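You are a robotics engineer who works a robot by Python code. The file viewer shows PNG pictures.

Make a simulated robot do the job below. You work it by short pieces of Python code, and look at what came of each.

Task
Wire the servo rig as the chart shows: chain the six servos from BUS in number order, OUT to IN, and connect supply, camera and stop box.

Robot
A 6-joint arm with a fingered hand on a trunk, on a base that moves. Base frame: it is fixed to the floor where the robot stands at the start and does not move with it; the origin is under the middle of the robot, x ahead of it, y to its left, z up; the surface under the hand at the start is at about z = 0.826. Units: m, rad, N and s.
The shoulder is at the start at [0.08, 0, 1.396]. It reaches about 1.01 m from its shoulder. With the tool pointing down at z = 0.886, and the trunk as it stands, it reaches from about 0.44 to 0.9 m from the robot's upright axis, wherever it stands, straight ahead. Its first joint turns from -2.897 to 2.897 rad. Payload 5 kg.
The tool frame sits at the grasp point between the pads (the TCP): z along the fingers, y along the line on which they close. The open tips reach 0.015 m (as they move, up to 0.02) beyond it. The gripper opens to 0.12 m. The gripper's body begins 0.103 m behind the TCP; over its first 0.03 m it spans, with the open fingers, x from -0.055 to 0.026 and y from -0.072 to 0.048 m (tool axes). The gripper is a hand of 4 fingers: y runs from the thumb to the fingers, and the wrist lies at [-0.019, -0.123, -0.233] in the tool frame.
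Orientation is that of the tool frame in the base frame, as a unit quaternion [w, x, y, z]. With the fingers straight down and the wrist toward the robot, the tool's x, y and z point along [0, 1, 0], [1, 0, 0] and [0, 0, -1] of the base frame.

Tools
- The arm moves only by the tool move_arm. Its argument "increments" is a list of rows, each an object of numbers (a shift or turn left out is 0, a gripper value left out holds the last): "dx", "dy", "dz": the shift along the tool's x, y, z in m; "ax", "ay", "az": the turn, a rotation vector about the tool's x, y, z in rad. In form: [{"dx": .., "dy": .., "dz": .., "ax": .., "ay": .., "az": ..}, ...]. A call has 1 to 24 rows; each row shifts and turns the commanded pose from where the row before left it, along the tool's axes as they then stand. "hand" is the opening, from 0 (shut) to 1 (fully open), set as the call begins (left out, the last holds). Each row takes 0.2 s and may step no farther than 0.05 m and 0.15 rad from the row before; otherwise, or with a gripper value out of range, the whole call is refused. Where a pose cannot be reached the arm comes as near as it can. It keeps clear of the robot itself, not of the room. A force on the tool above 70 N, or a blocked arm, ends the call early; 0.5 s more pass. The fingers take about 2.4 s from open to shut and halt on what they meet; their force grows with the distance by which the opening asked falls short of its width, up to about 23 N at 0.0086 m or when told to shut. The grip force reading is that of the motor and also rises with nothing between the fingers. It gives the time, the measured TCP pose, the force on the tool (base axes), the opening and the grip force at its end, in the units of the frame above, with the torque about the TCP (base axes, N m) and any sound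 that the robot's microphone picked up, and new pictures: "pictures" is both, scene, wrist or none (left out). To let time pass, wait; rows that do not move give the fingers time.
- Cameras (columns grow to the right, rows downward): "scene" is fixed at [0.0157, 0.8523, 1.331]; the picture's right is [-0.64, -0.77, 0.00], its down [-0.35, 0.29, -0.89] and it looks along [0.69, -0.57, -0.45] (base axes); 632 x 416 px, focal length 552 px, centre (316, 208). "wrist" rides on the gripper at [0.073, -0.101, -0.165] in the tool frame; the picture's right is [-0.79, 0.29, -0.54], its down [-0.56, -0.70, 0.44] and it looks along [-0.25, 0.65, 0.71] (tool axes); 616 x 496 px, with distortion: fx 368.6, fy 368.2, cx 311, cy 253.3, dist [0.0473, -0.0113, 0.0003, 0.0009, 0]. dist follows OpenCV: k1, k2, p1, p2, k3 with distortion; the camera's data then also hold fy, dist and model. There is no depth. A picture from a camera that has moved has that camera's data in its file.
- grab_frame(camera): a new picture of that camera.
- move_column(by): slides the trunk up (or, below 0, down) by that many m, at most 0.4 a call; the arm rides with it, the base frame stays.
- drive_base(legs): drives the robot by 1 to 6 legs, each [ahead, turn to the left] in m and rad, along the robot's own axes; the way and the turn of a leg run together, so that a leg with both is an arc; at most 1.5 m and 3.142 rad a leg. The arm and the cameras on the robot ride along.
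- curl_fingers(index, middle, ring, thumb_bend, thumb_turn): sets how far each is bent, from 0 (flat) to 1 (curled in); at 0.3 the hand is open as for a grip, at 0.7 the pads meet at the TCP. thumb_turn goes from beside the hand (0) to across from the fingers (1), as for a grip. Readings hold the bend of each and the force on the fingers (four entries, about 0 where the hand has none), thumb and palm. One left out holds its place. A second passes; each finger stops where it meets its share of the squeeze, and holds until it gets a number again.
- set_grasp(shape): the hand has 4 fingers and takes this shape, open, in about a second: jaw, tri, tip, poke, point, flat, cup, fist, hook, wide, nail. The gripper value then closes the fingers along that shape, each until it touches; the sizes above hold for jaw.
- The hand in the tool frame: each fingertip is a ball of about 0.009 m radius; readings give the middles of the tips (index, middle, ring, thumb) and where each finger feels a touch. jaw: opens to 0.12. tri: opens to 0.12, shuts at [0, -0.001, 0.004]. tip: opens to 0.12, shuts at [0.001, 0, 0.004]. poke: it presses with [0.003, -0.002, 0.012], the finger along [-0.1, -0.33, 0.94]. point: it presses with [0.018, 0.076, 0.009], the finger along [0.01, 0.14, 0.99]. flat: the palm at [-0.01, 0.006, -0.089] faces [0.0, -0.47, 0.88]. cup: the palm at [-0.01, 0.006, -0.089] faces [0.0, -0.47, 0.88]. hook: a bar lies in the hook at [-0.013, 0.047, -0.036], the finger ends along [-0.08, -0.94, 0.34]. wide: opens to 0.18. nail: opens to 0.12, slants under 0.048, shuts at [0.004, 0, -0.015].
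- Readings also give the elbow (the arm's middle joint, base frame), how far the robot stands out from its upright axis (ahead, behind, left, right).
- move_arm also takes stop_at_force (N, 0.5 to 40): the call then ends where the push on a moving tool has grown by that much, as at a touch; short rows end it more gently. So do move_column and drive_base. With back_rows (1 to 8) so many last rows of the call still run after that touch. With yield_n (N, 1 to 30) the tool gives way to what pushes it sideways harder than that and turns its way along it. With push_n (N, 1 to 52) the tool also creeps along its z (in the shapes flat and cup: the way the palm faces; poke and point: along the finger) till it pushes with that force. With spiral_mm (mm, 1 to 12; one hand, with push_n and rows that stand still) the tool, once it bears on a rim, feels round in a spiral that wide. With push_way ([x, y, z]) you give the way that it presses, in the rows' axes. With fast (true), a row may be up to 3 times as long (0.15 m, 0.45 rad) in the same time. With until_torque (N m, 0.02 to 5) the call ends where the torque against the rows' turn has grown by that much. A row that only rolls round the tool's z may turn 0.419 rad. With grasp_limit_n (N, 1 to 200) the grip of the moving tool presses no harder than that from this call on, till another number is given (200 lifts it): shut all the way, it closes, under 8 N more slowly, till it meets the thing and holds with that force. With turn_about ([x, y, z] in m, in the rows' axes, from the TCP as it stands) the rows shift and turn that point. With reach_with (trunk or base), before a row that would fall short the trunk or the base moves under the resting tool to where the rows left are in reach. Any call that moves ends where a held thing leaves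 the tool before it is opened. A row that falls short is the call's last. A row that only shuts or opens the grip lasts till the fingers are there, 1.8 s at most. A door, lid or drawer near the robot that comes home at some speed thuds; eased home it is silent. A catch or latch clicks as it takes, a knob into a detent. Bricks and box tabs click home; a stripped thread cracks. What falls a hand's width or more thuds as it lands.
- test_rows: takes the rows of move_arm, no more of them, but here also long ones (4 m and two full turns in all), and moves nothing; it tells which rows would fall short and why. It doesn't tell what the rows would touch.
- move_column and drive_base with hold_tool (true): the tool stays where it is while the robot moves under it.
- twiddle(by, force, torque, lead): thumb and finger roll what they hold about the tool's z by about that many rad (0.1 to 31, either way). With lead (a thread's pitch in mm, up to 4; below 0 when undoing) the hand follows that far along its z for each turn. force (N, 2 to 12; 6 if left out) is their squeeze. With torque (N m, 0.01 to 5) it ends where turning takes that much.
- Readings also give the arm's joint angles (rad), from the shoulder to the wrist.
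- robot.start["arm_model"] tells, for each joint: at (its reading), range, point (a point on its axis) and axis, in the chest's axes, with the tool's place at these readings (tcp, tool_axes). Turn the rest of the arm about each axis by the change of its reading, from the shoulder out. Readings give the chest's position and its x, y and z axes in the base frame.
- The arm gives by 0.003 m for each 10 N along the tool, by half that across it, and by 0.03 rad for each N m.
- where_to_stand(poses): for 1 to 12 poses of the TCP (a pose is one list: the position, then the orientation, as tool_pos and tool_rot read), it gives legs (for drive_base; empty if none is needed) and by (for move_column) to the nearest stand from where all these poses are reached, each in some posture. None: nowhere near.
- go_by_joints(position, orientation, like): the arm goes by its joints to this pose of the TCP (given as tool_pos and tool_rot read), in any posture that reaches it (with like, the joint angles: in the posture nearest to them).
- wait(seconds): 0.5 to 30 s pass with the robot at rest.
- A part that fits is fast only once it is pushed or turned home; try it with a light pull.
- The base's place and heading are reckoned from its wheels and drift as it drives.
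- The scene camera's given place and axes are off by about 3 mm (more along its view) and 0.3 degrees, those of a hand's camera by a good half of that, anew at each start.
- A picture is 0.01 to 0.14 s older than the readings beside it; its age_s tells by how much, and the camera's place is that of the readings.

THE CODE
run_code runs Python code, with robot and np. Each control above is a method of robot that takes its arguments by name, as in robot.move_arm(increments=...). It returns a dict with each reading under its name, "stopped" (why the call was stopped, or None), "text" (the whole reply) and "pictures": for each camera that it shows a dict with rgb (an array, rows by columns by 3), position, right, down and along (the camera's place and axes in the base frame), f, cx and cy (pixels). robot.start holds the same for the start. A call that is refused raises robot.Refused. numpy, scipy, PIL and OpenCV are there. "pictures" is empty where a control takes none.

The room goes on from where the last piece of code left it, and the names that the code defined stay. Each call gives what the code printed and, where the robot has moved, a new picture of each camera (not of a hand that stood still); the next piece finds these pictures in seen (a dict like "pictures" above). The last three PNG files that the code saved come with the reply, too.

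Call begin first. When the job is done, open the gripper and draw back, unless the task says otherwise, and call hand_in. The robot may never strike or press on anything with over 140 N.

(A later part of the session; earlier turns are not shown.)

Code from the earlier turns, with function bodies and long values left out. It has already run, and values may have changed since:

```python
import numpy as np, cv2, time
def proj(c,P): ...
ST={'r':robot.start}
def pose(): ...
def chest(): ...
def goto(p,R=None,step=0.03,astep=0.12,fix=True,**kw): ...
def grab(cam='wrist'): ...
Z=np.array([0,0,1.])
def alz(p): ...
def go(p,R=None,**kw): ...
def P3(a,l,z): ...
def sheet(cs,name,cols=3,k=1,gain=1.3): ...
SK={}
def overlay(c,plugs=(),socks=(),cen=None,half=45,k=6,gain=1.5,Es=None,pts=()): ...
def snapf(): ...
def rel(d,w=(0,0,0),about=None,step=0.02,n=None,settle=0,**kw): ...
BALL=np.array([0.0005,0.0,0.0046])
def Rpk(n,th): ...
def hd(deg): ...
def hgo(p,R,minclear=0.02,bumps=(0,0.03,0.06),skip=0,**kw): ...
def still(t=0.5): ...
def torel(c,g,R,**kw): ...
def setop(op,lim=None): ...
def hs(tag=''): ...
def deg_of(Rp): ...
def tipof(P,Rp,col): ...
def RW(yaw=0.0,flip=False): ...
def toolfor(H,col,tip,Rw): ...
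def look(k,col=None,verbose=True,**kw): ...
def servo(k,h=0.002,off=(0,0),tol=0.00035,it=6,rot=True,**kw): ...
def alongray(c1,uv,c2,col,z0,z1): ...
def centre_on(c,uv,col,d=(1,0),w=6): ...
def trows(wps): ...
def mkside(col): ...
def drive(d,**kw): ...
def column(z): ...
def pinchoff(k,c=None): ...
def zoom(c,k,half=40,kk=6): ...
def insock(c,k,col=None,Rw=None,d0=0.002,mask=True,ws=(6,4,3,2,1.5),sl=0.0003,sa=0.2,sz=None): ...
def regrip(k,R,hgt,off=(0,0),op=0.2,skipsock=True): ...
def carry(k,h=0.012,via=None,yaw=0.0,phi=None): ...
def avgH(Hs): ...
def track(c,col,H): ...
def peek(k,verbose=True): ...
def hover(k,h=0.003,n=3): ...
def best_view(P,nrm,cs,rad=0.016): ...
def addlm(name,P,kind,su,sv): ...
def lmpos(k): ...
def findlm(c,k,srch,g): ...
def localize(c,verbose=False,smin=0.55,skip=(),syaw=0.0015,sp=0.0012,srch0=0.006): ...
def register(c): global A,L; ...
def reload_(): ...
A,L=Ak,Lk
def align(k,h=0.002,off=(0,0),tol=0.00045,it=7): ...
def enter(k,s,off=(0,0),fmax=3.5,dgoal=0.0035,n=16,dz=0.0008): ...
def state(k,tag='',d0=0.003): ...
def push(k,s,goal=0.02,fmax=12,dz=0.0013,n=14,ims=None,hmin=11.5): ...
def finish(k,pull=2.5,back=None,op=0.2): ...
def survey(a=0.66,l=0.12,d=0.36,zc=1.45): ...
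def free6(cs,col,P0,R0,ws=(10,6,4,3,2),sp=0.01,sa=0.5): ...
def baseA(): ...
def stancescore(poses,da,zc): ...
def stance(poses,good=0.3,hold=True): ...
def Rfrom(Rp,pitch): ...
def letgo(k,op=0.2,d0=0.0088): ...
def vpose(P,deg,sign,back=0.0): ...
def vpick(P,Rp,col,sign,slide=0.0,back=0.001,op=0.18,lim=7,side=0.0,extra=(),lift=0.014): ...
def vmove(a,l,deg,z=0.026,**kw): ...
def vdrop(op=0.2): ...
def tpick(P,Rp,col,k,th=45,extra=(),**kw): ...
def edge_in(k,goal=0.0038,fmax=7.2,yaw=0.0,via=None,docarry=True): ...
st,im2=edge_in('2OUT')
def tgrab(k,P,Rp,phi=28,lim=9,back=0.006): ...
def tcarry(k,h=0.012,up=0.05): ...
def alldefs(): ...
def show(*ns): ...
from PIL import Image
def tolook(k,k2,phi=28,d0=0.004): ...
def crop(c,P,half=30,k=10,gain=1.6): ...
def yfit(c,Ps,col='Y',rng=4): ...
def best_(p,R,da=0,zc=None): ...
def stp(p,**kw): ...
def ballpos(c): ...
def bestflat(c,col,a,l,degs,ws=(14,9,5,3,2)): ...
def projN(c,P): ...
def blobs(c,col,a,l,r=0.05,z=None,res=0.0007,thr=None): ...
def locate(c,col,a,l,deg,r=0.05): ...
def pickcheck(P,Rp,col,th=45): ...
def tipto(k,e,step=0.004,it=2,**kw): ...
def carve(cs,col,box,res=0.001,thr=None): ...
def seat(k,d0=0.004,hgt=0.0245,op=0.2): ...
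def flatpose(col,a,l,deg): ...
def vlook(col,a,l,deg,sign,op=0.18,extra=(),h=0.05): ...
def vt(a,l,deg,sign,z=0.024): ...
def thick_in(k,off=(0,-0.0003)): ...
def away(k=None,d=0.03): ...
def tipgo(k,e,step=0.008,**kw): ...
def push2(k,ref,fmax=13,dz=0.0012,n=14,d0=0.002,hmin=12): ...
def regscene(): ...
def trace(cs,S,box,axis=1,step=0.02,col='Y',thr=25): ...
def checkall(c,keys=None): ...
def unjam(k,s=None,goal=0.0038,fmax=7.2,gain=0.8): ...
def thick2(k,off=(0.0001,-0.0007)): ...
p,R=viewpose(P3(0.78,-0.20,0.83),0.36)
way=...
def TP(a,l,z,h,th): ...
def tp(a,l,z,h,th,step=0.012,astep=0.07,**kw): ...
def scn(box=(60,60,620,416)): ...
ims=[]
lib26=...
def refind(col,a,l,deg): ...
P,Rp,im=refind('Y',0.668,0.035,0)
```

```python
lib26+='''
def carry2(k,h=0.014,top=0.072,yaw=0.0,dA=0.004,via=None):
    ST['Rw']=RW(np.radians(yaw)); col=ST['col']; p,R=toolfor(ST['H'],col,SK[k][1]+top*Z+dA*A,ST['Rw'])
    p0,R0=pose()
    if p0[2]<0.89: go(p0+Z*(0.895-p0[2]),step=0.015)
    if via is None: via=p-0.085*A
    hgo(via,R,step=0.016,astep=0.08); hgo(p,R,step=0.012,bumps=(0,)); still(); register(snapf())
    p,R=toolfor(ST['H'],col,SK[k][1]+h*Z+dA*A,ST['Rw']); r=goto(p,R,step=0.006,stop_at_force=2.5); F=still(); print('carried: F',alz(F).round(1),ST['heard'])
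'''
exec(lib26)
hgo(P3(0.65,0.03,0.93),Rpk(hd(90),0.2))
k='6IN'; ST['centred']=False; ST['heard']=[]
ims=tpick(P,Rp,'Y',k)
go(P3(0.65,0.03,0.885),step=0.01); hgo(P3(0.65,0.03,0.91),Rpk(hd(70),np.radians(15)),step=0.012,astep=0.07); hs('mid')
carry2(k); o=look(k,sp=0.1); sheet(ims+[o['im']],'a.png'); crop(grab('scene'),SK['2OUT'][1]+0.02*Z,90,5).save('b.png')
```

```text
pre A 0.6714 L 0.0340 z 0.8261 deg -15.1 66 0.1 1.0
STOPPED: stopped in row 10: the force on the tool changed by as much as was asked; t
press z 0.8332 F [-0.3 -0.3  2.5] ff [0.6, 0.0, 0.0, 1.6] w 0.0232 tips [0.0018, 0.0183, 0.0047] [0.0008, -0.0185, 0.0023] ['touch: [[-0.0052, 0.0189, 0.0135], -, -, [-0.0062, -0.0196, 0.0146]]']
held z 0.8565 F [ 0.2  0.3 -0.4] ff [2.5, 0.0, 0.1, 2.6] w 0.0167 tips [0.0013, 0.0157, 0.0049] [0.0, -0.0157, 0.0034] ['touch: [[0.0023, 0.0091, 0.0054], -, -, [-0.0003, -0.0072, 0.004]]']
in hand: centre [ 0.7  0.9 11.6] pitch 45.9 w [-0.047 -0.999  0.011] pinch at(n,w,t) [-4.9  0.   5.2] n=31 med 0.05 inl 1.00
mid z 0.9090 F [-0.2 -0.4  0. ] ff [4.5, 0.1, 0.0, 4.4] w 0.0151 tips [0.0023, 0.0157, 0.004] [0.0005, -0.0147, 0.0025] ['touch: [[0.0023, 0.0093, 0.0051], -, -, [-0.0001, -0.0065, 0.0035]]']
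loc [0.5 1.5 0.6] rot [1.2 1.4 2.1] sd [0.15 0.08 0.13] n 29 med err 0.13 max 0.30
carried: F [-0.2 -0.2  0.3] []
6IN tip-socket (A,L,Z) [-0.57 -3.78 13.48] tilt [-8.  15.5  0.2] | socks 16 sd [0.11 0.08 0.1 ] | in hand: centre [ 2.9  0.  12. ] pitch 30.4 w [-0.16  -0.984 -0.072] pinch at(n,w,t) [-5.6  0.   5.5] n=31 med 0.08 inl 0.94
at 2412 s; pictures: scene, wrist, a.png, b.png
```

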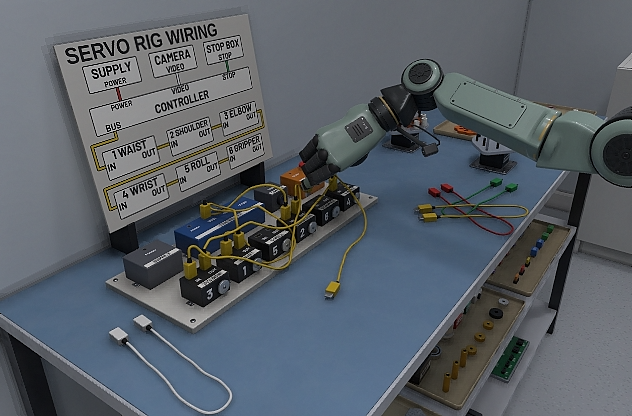

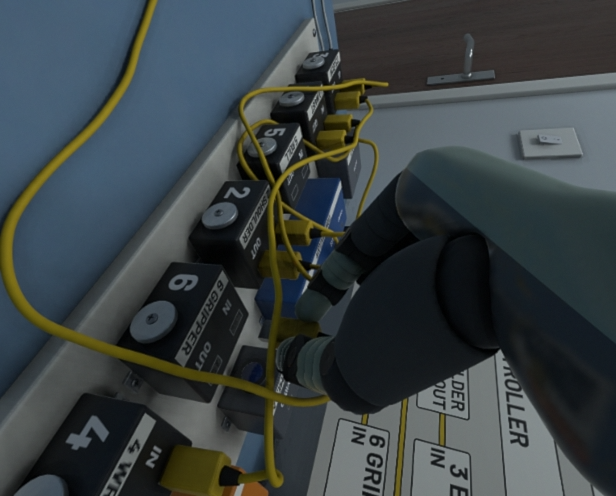

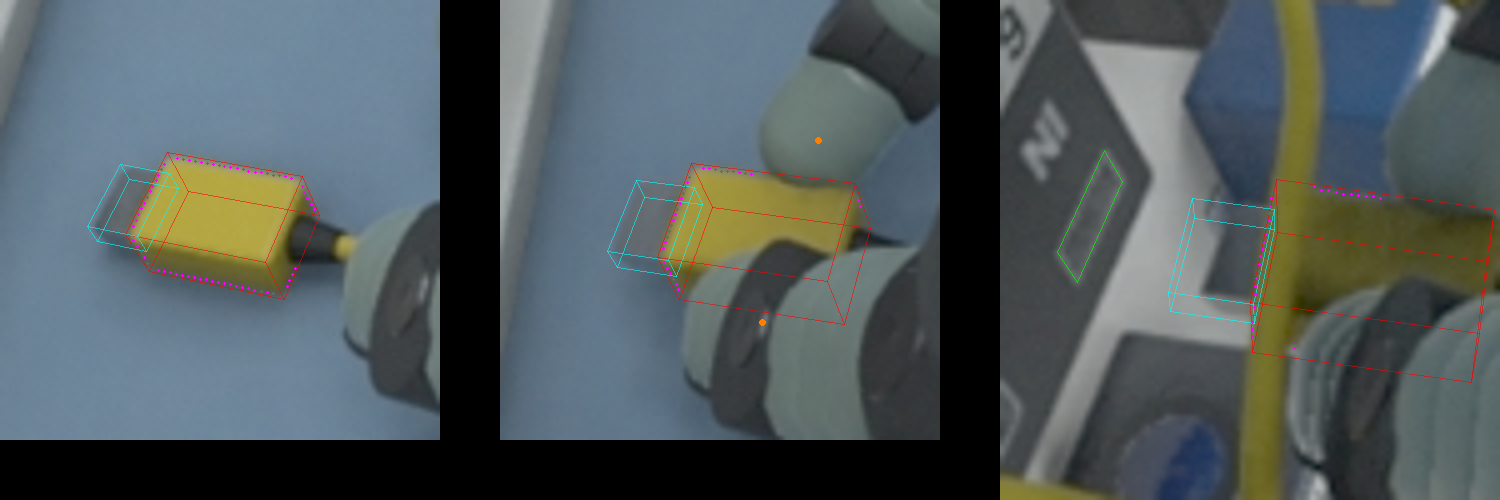

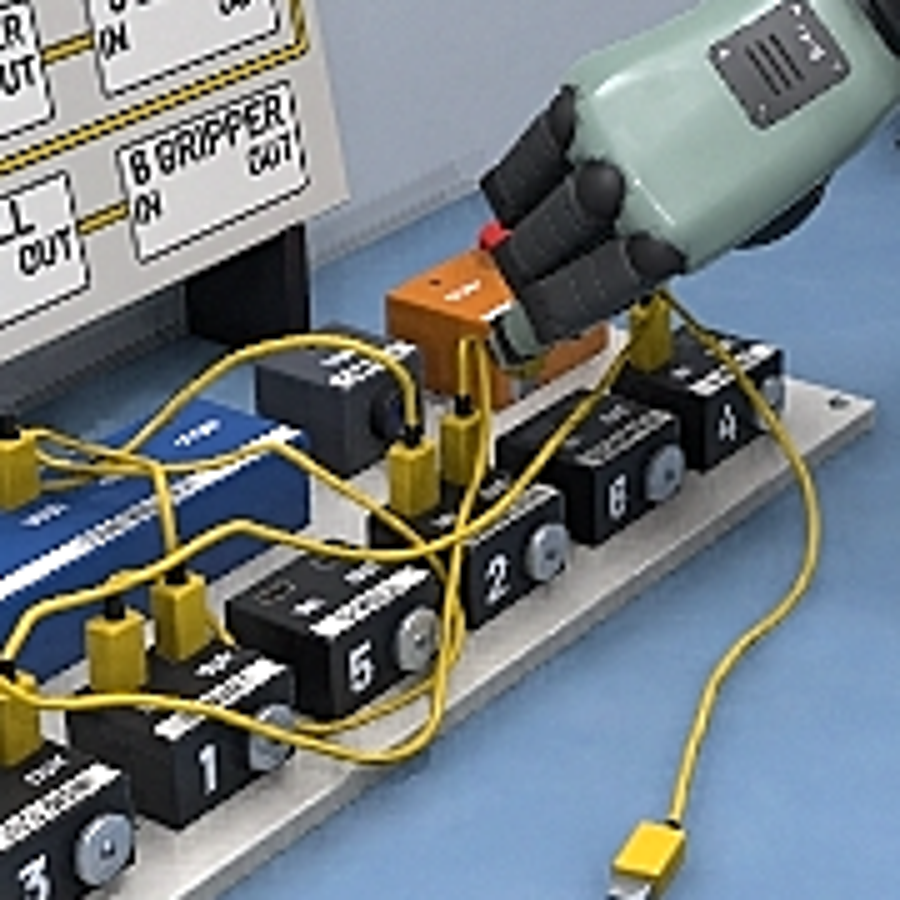

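```python
lib26+='''
def cleanhover(k,up=0.02,h=0.004):
    if up: rel(up*Z,step=0.006); still()
    o=look(k,sp=0.1,np_=3); ST['H']=o['H']; ims=[o['im']]; col=ST['col']
    p,R=toolfor(ST['H'],col,SK[k][1]+(h+0.005)*Z+0.001*A,ST['Rw']); torel(o['c'],p,R,step=0.005,settle=1,stop_at_force=2.5)
    c,li=localize(snapf(),skip=(k,)); p,R=toolfor(ST['H'],col,SK[k][1]+h*Z,ST['Rw']); torel(c,p,R,step=0.004,settle=2,stop_at_force=2.5)
    o=look(k,sp=0.04); ims.append(o['im']); print('F',alz(still()).round(1),ST['heard']); return o,ims
'''
exec(lib26)
o,ims=cleanhover(k); sheet(ims,'a.png')
```

```text
6IN tip-socket (A,L,Z) [ 6.43  0.31 33.53] tilt [0.1 0.1 0.1] | socks 22 sd [0.12 0.07 0.11] | in hand: centre [ 0.8  1.  11.8] pitch 45.7 w [-0.05  -0.999  0.012] pinch at(n,w,t) [-5.2 -0.   5.1] n=34 med 0.09 inl 0.97
6IN tip-socket (A,L,Z) [-0.25 -1.6   4.7 ] tilt [-4.1 -0.7  0.1] | socks 15 sd [0.12 0.09 0.1 ] | in hand: centre [ 0.2  0.7 10.7] pitch 46.5 w [-0.101 -0.994 -0.039] pinch at(n,w,t) [-4.2 -0.   4.6] n=29 med 0.07 inl 1.00
F [ 0.3 -0.3  0. ] []
at 2418 s; pictures: scene, wrist, a.png
```

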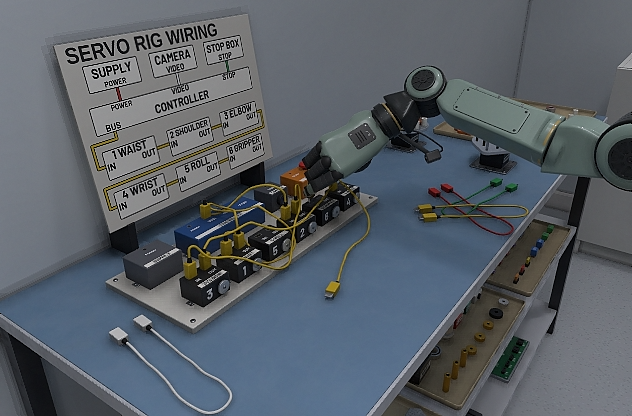

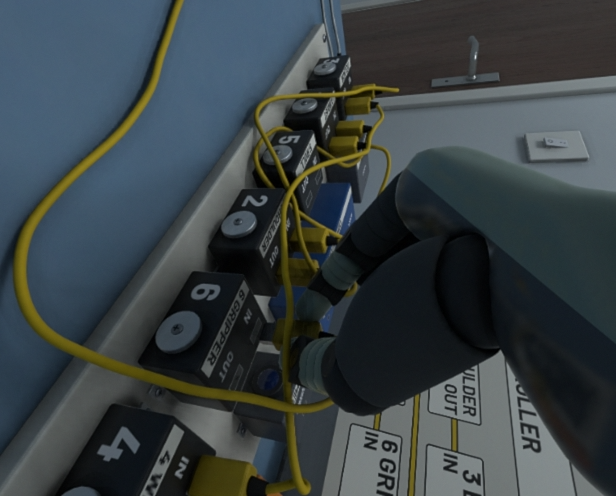

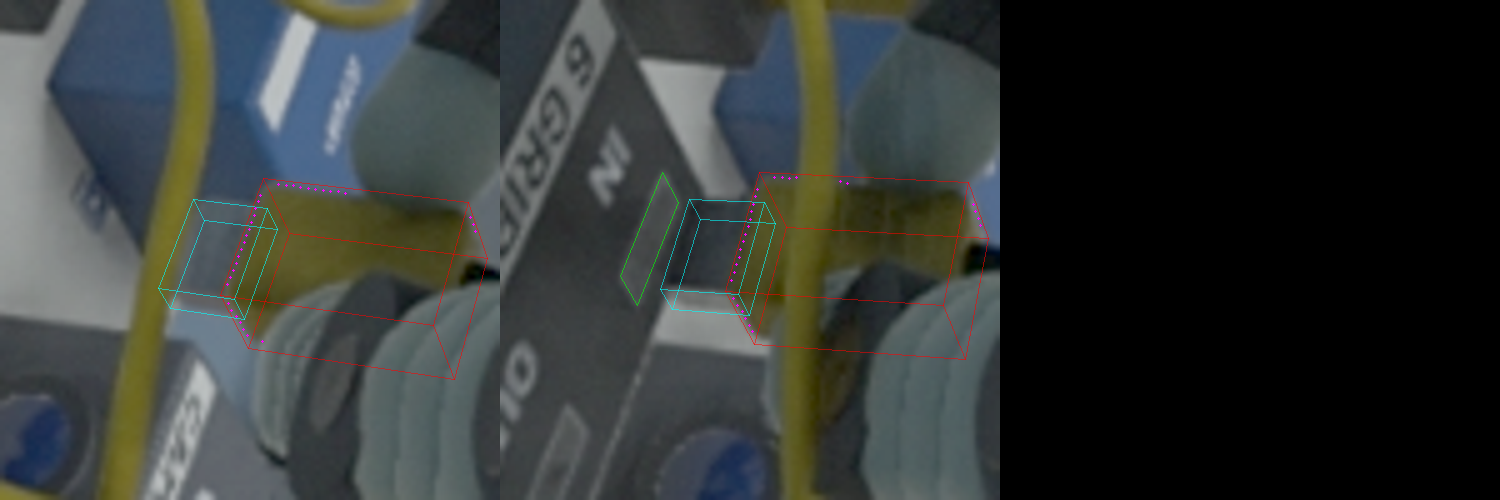

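```python
lib26+='''
def push3(k,ref,goal=0.0038,fmax=7.4,dz=0.0009,n=10,d0=0.0025):
    ims=[]; pinch(3,True); e,c=pinchoff(k); F=still()
    for i in range(n):
        lat=np.clip((np.array(ref)-e[:2])*0.0005,-0.0008,0.0008); down=-dz if F[2]<fmax else 0
        rel(P3(lat[0],lat[1],down),n=3,settle=1); F=still(); pinch(2); e,c=pinchoff(k)
        P,Rp,info=insock(c,k,d0=d0,sa=0.03,sz=0.1); d0=info['x'][0]; x=info['x']
        ims.append(overlay(c,[(P,Rp,ST['col'])],[k],cen=(285,335),half=40,k=6,gain=2.2)); print('  pinch',e.round(1),'F',alz(F).round(1),'depth %.1f lean %.0f %.0f yaw %.0f n %d'%(d0*1000,np.degrees(x[4]),-np.degrees(x[3]),np.degrees(x[5]),info['n']))
        if d0>goal or F[2]>fmax+3: break
    return d0,ims
def stand2(k,off=(0,0)):
    s=align(k,off=off); s=enter(k,s,off=off); ims=s['ims'][-1:]
    if s['st']!='in': return s['st'],ims
    pinch(3,True); e,c=pinchoff(k); print('entry pinch',e.round(1)); ref=(float(np.clip(e[0],-5.5,-3.5)),float(np.clip(e[1],-0.5,0.5)))
    d,im2=push3(k,ref); ims+=im2[-1:]
    if d<0.0033: return 'shallow',ims
    im,info=letgo(k,op=0.19,d0=d); ST['x']=info['x']
    return ('standing' if info['x'][0]>0.0025 and info['n']>15 else 'unclear'),ims+[im]
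'''
exec(lib26)
st,ims=stand2(k); print(st,ST['heard']); sheet(ims,'a.png')
```

```text
enter: rim steps 4 tip [-0.4 -0.4 -0.6] F [-0.   0.2  2. ]
rim []
at 2425 s; pictures: scene, wrist, a.png
```

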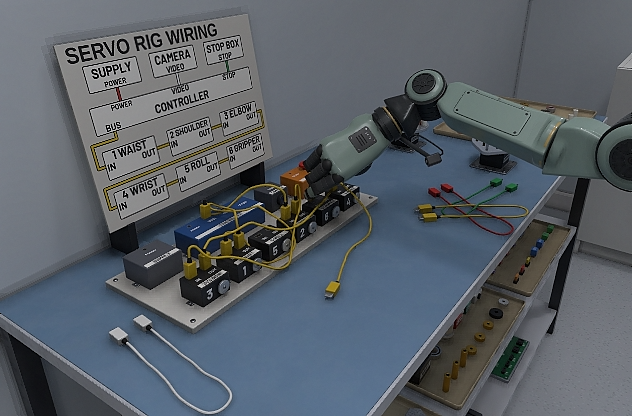

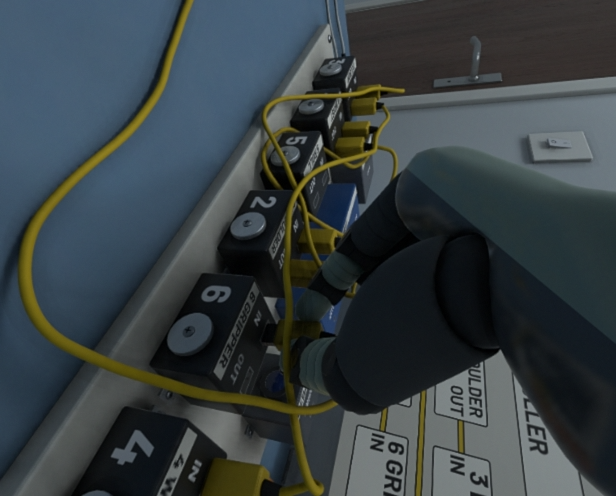

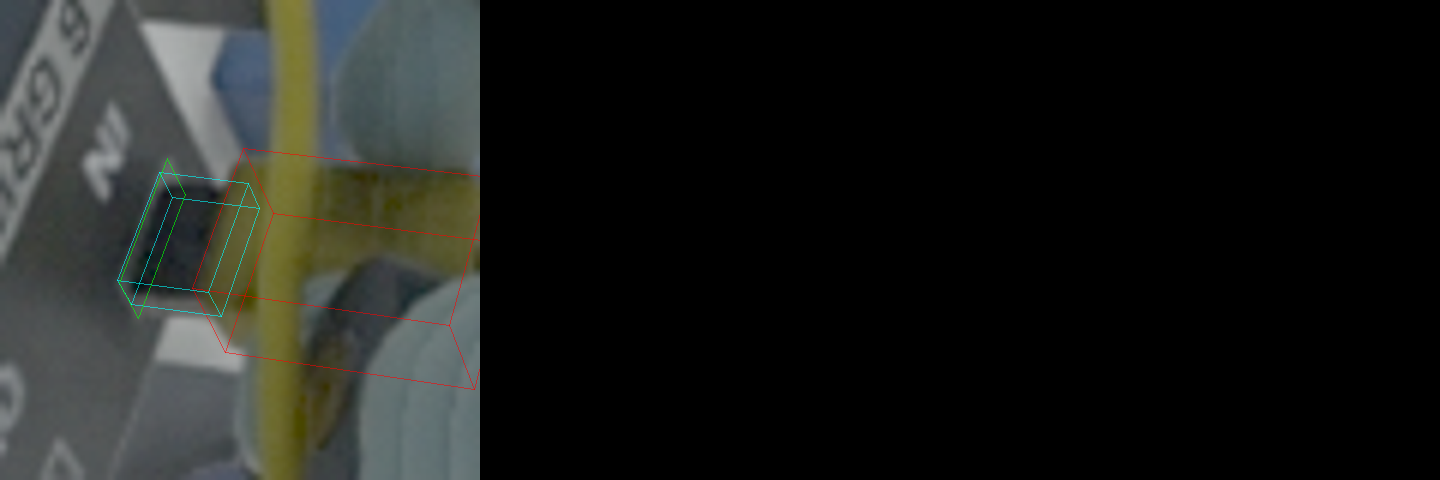

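```python
rel(0.004*Z,step=0.002); still(); o=hover(k); ims=[o['im']]
st,im2=stand2(k); print(st,ST['heard']); sheet(ims+im2,'a.png')
```

```text
6IN tip-socket (A,L,Z) [-1.37 -0.57  2.96] tilt [-1.8 -1.1 -1.3] | socks 15 sd [0.13 0.09 0.09] | in hand: centre [-0.3  0.9 12.1] pitch 45.8 w [-0.107 -0.994 -0.032] pinch at(n,w,t) [-5.  -0.   5.4] n=31 med 0.10 inl 1.00
enter: in steps 11 tip [ 0.1  0.2 -2.2] F [-0.9 -0.9  4.4]
entry pinch [-5.7  0.3 23.9]
  pinch [-5.5 -0.  23.7] F [-1.5 -0.5  5.4] depth 2.0 lean 0 1 yaw 9 n 25
  pinch [-5.5 -0.1 22.9] F [-1.5 -1.1  7.3] depth 2.1 lean -0 0 yaw 6 n 27
  pinch [-6.2 -0.3 22.6] F [-1.4 -0.5  7.6] depth 1.8 lean -1 -1 yaw 2 n 28
  pinch [-6.  -0.1 22.8] F [-1.2 -1.1  6.5] depth 2.0 lean -1 -0 yaw 4 n 29
  pinch [-5.6 -0.4 21.4] F [-1.7 -0.6  7.6] depth 2.0 lean -0 -0 yaw 6 n 24
  pinch [-5.4 -0.  21.5] F [-1.4 -0.8  7. ] depth 1.9 lean -0 0 yaw 5 n 22
  pinch [-4.5  0.9 20.6] F [-1.7 -1.1  7.3] depth 1.5 lean 0 1 yaw 11 n 22
  pinch [-4.7  0.6 19.3] F [-1.7  0.1  7.2] depth 2.4 lean 0 1 yaw 15 n 23
Traceback (most recent call last):
  File "code201", line 2, in <module>
    st,im2=stand2(k); print(st,ST['heard']); sheet(ims+im2,'a.png')
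           ~~~~~~^^^
RuntimeError: nothing in the pinch [None, None, None, None]
at 2470 s; pictures: scene, wrist
```

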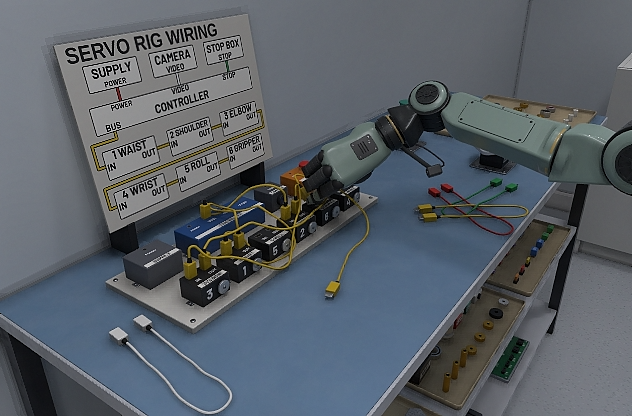

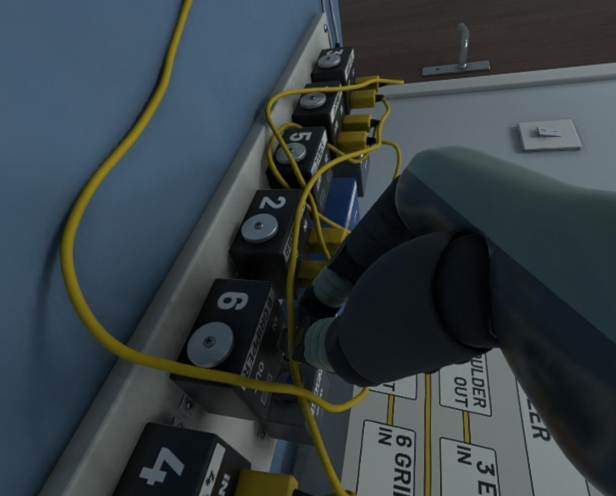

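```python
print(ST['heard'],ST['r']['text'][:300]); ims=[crop(grab('scene'),SK['6IN'][1]+0.01*Z,50,6)]
R=pose()[1]; rel(-R[:,2]*0.02,step=0.005,stop_at_force=2.5); still(); ims.append(crop(grab('scene'),SK['6IN'][1]+0.01*Z,50,6)); ims.append(crop(snapf(),SK['6IN'][1]+0.02*A,100,3)); sheet(ims,'a.png')
```

```text
[] time: 2469.5
tool_pos: [0.7199, 0.2729, 0.885]
tool_rot: [0.38, -0.08, 0.919, 0.069]
contact_force: [0.6, 1.0, 0.5]
mean force: [-0.4, -0.09, 0.72]
moment: [0.03, 0.01, 0.0]
gripper_width: 0.0
gripper_force: 3.0
shape: tip
bend: [0.67, 0.95, 0.97, 0.7, 1.0]
finger forces: [0.0, 0.1, 0.0, 0.1, 0.1, 0
STOPPED: stopped in row 3: the held thing left the tool; the commanded pose is now t
Traceback (most recent call last):
  File "code202", line 2, in <module>
    R=pose()[1]; rel(-R[:,2]*0.02,step=0.005,stop_at_force=2.5); still(); ims.append(crop(grab('scene'),SK['6IN'][1]+0.01*Z,50,6)); ims.append(crop(snapf(),SK['6IN'][1]+0.02*A,100,3)); sheet(ims,'a.png')
                 ~~~^^^^^^^^^^^^^^^^^^^^^^^^^^^^^^^^^^^^^^^^^^^
RuntimeError: LOST the held thing
at 2470 s; pictures: scene, wrist
```

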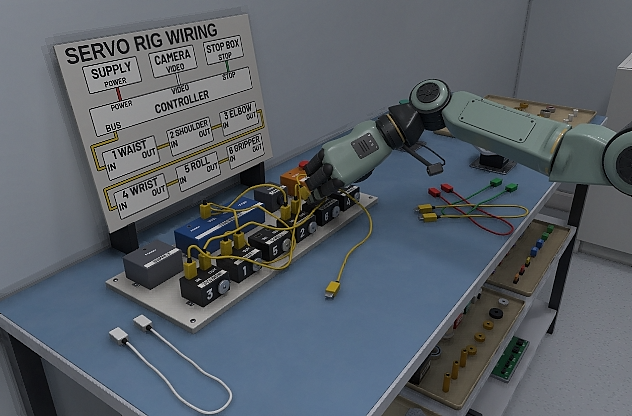

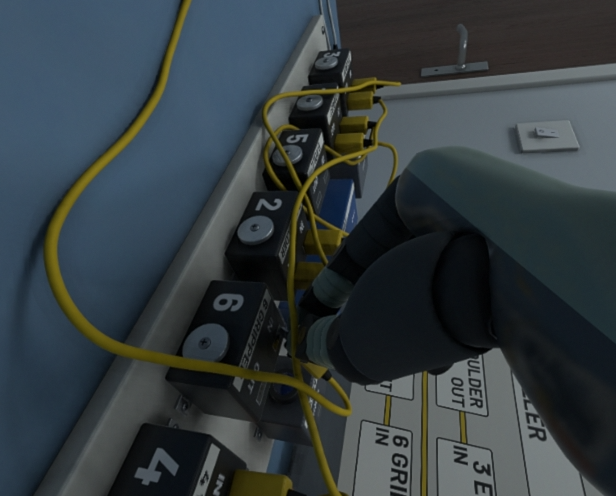

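```python
def safe(f,*a,**kw):
    try: return f(*a,**kw)
    except RuntimeError as e: print('note:',e)
ims=[]
safe(rel,-R[:,2]*0.015+0.008*Z,step=0.004); still(); ims.append(crop(snapf(),SK['6IN'][1]+0.02*A,100,3))
safe(rel,-R[:,2]*0.02+0.035*Z,step=0.006); still(); ims.append(crop(snapf(),SK['6IN'][1]+0.02*A,100,3)); ims.append(crop(grab('scene'),SK['6IN'][1]+0.01*Z,50,6)); sheet(ims,'a.png'); print(ST['heard'])
```

```text
[]
at 2476 s; pictures: scene, wrist, a.png
```

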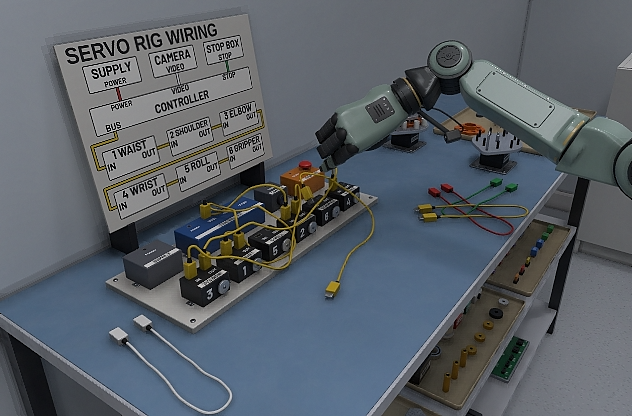

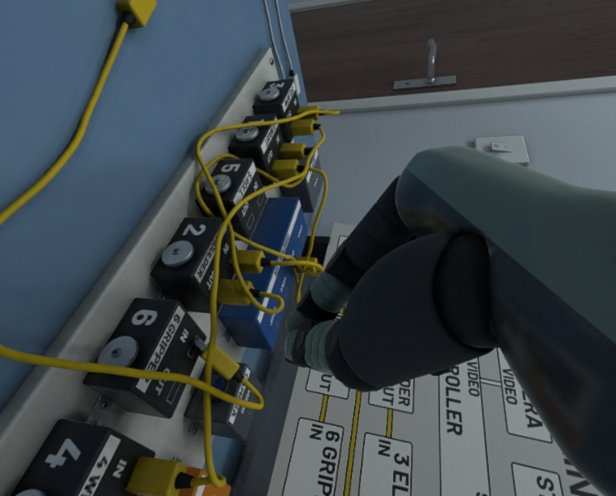

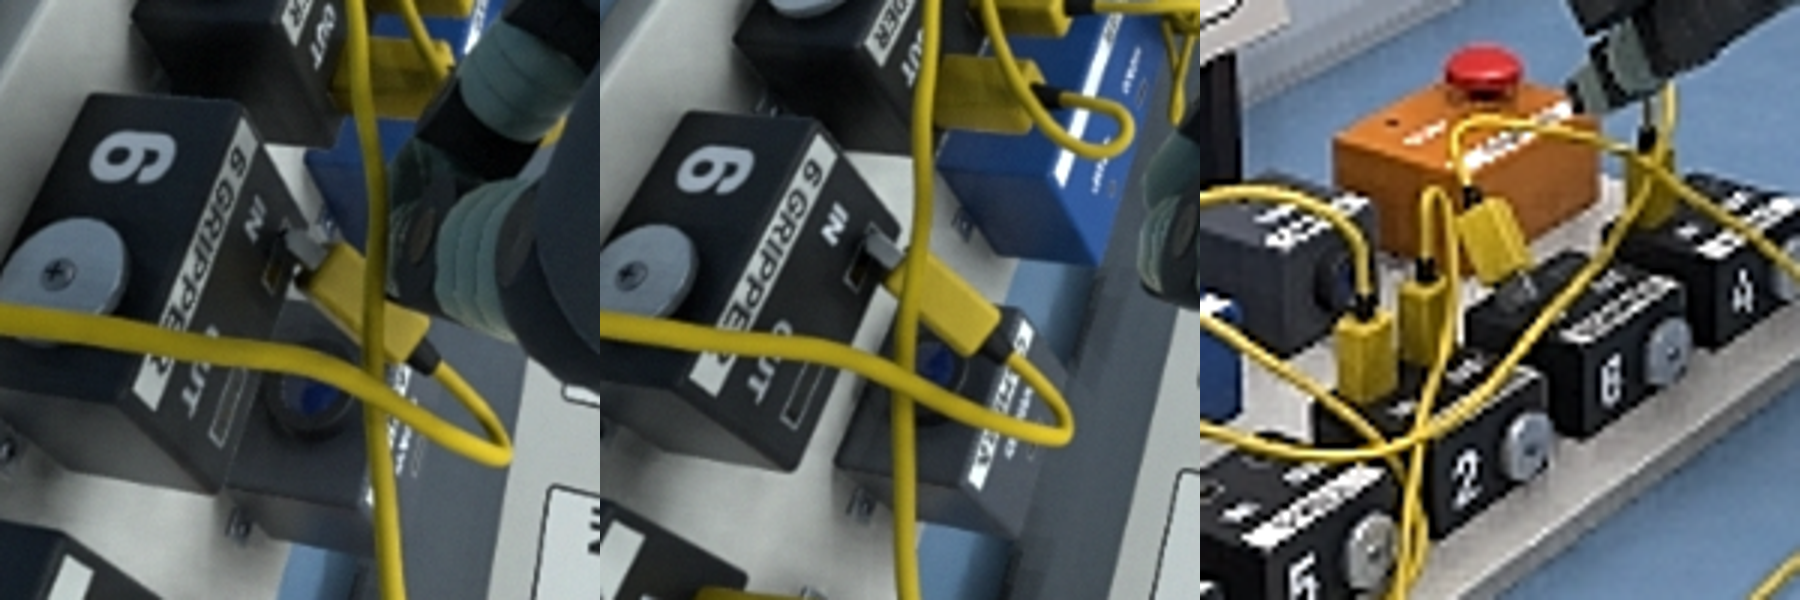

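```python
c0,li=localize(snapf()); setop(0.17)
go(pose()[0]+0.02*Z); hgo(P3(0.775,0.02,0.975),RT(25)); still(); c1,li=localize(snapf())
hgo(P3(0.74,-0.02,0.975),Rpk(hd(120),np.radians(0))); still(); c2,li=localize(snapf())
Q=SK['6IN'][1]+P3(0.012,-0.005,0.018)
sheet([crop(cc,Q,50,5,1.8) for cc in (c0,c1,c2)],'a.png'); print([proj(cc,Q).round(0) for cc in (c0,c1,c2)])
```

```text
[array([221., 364.]), array([165., 280.]), array([231., 249.])]
at 2487 s; pictures: scene, wrist, a.png
```

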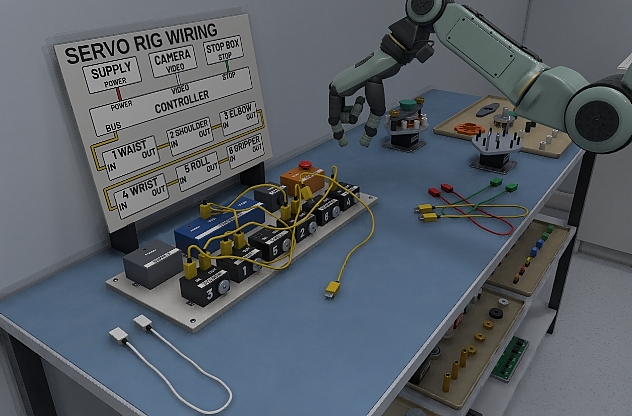

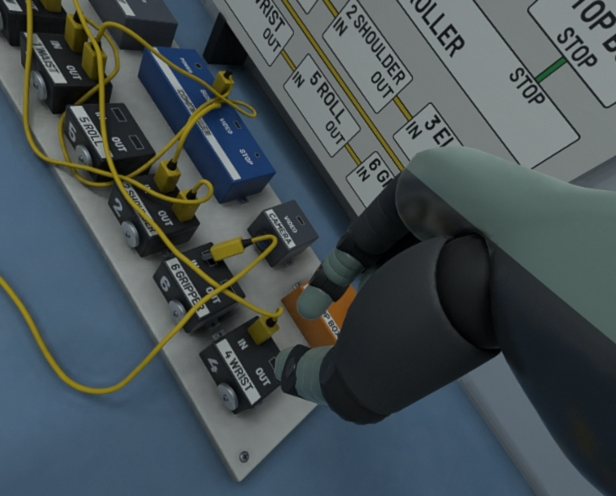

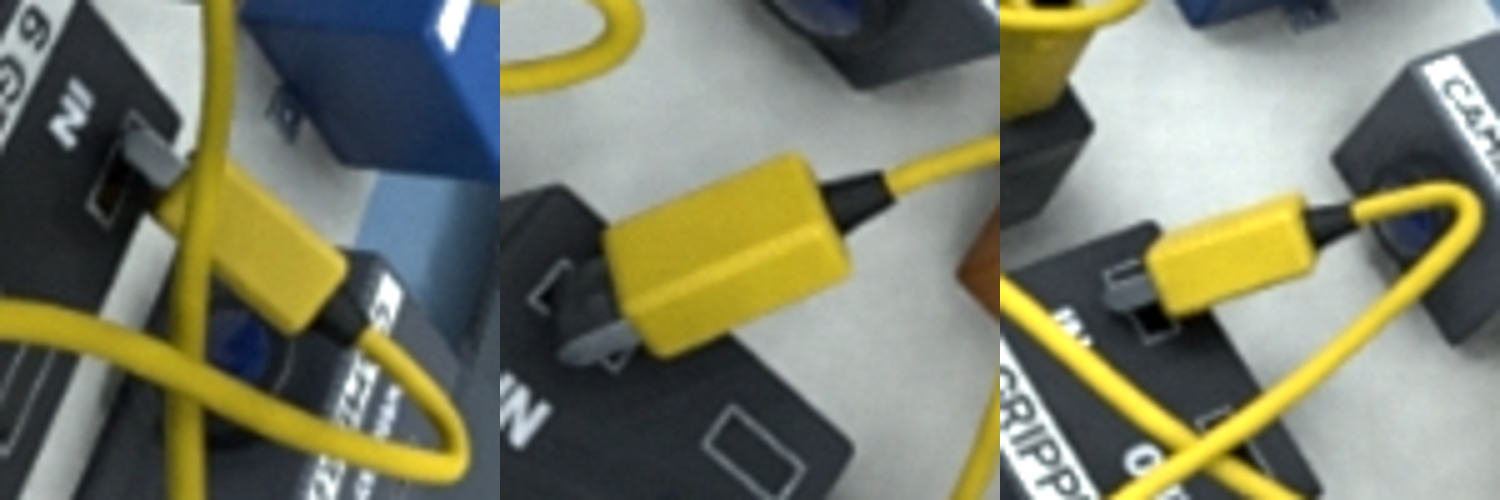

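```python
for n in ['free6','tolook','tgrab','tcarry','tipgo','tipto','thick2','thick_in','stand2','unjam','edge_in','seat','hover','enter','state','push3','letgo','away','regrip']:
    try:
        show(n)
    except Exception as e:
        print(n,'ERR',e)
print(pose(), chest(), baseA())
```

```text
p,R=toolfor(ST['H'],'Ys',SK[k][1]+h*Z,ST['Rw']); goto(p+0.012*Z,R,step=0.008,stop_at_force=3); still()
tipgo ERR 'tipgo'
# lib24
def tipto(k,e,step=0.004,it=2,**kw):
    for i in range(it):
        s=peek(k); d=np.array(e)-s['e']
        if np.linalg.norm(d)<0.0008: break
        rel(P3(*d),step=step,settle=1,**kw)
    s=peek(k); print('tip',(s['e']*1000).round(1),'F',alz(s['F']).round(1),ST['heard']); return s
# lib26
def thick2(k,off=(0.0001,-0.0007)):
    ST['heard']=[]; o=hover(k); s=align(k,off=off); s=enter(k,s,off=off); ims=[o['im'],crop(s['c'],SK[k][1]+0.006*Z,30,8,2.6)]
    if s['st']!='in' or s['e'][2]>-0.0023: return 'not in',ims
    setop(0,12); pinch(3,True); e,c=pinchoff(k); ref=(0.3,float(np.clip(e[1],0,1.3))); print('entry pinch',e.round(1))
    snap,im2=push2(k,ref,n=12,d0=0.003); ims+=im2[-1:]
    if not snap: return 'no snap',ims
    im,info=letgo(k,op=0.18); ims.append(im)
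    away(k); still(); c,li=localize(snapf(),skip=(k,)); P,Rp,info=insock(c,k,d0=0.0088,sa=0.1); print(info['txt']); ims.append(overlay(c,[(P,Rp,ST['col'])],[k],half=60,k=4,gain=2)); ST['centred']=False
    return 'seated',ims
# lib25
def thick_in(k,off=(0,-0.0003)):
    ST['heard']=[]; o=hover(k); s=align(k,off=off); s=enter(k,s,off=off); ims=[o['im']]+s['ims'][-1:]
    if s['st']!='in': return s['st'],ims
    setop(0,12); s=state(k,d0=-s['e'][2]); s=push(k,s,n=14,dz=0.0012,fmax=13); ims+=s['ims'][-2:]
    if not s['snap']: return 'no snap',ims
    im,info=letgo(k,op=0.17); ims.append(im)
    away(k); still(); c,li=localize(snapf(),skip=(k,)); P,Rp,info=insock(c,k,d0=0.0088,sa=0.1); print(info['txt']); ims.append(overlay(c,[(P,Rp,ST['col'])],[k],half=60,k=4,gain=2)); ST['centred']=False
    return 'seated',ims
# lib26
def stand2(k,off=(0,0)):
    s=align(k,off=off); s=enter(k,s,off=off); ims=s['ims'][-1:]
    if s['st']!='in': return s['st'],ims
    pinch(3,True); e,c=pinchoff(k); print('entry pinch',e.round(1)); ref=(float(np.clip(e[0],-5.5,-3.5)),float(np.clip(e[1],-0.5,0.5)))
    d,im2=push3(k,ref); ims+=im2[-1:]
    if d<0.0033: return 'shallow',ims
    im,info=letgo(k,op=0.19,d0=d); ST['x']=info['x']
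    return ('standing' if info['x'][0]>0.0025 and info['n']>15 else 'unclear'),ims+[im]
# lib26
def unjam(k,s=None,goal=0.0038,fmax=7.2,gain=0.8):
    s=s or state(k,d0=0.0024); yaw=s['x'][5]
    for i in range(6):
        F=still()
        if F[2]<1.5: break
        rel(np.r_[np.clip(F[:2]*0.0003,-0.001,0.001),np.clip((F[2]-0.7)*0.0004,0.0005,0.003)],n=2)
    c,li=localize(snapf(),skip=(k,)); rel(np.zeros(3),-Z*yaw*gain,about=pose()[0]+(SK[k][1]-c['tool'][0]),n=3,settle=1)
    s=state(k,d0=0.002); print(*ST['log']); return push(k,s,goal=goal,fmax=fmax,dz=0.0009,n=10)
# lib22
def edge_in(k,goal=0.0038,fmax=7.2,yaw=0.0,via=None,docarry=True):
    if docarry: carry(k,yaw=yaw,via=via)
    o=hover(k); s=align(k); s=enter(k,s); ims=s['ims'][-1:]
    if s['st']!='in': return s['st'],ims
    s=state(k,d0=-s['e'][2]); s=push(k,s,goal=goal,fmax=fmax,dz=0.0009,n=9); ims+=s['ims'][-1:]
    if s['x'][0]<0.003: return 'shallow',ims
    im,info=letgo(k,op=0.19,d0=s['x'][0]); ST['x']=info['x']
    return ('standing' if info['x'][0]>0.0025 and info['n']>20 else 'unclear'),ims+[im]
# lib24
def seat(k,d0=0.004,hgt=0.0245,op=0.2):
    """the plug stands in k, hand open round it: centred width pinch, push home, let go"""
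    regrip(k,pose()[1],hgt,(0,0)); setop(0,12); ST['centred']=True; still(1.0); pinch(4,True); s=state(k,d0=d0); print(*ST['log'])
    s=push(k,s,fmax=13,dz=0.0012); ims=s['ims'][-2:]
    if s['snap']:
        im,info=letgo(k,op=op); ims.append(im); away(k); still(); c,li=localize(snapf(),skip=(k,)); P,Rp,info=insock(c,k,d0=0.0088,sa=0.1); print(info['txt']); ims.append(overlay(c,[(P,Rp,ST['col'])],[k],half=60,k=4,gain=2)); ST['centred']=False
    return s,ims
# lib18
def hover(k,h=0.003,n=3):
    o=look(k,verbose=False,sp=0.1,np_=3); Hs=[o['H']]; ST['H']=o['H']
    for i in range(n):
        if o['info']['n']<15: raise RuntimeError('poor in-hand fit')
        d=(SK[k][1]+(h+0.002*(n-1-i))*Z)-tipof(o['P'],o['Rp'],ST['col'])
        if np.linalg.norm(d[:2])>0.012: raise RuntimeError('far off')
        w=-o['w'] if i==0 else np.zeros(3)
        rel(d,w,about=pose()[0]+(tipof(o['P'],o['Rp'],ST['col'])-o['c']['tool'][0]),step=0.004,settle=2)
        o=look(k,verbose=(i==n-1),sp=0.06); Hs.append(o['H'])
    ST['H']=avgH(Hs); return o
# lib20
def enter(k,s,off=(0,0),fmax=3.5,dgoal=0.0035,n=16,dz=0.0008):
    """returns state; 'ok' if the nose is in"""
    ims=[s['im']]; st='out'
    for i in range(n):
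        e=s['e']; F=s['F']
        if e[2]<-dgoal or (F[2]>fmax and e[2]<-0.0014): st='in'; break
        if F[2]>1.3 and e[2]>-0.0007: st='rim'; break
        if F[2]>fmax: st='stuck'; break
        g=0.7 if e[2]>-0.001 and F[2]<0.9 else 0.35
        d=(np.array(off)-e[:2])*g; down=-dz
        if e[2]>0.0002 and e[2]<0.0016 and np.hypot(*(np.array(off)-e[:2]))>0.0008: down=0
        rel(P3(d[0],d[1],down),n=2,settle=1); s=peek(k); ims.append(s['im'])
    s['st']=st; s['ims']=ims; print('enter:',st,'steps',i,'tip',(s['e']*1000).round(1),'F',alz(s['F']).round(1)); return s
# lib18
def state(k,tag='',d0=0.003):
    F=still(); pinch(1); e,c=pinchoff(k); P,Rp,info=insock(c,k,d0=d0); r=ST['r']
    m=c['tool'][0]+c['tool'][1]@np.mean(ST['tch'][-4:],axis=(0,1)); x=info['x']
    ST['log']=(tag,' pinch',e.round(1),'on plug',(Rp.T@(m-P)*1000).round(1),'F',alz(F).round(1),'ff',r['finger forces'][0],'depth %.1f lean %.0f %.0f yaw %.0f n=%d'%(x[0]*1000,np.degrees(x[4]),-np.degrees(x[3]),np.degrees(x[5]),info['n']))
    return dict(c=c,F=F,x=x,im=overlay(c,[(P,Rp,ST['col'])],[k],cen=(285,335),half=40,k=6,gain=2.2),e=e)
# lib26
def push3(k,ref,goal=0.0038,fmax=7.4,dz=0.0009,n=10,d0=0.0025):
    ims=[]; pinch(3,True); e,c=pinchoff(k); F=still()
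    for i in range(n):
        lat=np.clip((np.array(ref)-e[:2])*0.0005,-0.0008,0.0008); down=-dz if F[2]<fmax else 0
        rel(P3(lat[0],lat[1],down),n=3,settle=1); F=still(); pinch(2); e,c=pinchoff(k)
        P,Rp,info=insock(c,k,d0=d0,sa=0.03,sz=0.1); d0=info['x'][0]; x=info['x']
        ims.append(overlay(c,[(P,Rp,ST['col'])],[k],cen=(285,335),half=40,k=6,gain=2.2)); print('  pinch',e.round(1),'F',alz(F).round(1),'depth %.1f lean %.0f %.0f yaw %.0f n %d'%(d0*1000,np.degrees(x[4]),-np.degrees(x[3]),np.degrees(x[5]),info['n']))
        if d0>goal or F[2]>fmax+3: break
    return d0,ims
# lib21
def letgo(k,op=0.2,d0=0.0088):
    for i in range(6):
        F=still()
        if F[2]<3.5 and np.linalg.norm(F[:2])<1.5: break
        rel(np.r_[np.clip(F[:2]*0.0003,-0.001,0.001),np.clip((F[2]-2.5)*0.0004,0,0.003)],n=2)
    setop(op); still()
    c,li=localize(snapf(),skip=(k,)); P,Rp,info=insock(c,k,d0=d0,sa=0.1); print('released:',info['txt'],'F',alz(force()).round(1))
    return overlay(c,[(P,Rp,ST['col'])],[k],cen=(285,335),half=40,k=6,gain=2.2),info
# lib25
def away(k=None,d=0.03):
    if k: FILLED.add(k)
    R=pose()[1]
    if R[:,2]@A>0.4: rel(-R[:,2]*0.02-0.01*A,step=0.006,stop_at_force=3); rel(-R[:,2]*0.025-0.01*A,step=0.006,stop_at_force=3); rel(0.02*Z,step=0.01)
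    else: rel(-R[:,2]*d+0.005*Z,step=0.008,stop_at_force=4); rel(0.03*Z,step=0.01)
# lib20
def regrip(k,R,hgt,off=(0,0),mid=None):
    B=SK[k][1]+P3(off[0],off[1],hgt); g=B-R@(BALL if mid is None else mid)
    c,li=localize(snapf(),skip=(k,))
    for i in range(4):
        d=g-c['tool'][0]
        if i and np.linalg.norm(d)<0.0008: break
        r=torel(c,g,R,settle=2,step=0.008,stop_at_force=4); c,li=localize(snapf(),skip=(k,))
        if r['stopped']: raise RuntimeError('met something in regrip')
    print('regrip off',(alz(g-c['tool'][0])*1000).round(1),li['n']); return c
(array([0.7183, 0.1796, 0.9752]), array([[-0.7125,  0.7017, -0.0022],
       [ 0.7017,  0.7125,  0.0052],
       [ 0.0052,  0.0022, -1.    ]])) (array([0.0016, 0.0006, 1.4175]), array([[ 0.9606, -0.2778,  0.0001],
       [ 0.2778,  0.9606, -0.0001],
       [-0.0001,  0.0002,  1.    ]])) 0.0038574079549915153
at 2487 s; pictures: none, as the robot has not moved
```

```python
for n in ['free6','tolook','tgrab','tcarry']:
    try:
        show(n)
    except Exception as e:
        print(n,'ERR',e)
import inspect
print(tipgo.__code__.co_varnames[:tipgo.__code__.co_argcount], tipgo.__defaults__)
```

```text
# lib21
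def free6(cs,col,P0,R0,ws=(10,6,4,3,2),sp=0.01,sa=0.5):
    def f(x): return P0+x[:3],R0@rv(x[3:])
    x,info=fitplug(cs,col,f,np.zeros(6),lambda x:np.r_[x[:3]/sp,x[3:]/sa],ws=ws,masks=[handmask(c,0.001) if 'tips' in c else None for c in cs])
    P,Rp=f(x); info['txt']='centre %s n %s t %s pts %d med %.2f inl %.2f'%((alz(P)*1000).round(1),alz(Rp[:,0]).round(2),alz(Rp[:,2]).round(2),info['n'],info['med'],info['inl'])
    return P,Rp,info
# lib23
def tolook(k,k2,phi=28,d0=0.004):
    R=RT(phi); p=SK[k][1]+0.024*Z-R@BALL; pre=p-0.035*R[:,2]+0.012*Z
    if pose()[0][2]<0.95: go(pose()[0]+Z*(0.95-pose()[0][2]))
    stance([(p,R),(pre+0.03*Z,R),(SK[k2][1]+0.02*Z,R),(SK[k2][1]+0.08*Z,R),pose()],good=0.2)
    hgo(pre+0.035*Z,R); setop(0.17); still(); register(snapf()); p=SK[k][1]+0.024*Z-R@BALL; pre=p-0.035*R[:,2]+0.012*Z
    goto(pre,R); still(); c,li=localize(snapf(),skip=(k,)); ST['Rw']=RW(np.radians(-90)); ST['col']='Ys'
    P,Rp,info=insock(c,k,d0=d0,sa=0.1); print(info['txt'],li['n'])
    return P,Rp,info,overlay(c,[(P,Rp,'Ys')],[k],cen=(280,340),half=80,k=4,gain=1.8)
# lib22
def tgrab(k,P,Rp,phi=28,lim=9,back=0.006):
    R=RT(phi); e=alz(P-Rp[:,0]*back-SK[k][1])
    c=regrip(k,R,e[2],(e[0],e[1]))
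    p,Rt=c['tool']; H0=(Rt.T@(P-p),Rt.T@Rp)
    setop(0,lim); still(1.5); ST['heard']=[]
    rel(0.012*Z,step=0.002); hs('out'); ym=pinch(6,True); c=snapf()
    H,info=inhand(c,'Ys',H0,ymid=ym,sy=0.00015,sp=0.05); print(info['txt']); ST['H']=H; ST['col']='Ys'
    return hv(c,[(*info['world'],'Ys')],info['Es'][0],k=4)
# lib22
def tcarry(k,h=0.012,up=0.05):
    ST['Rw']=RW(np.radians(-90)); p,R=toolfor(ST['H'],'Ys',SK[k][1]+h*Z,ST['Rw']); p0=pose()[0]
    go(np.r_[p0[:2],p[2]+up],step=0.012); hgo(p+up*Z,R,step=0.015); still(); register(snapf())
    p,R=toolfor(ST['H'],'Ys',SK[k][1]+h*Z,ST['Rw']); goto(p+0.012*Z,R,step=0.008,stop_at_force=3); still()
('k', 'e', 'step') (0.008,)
at 2487 s; pictures: none, as the robot has not moved
```

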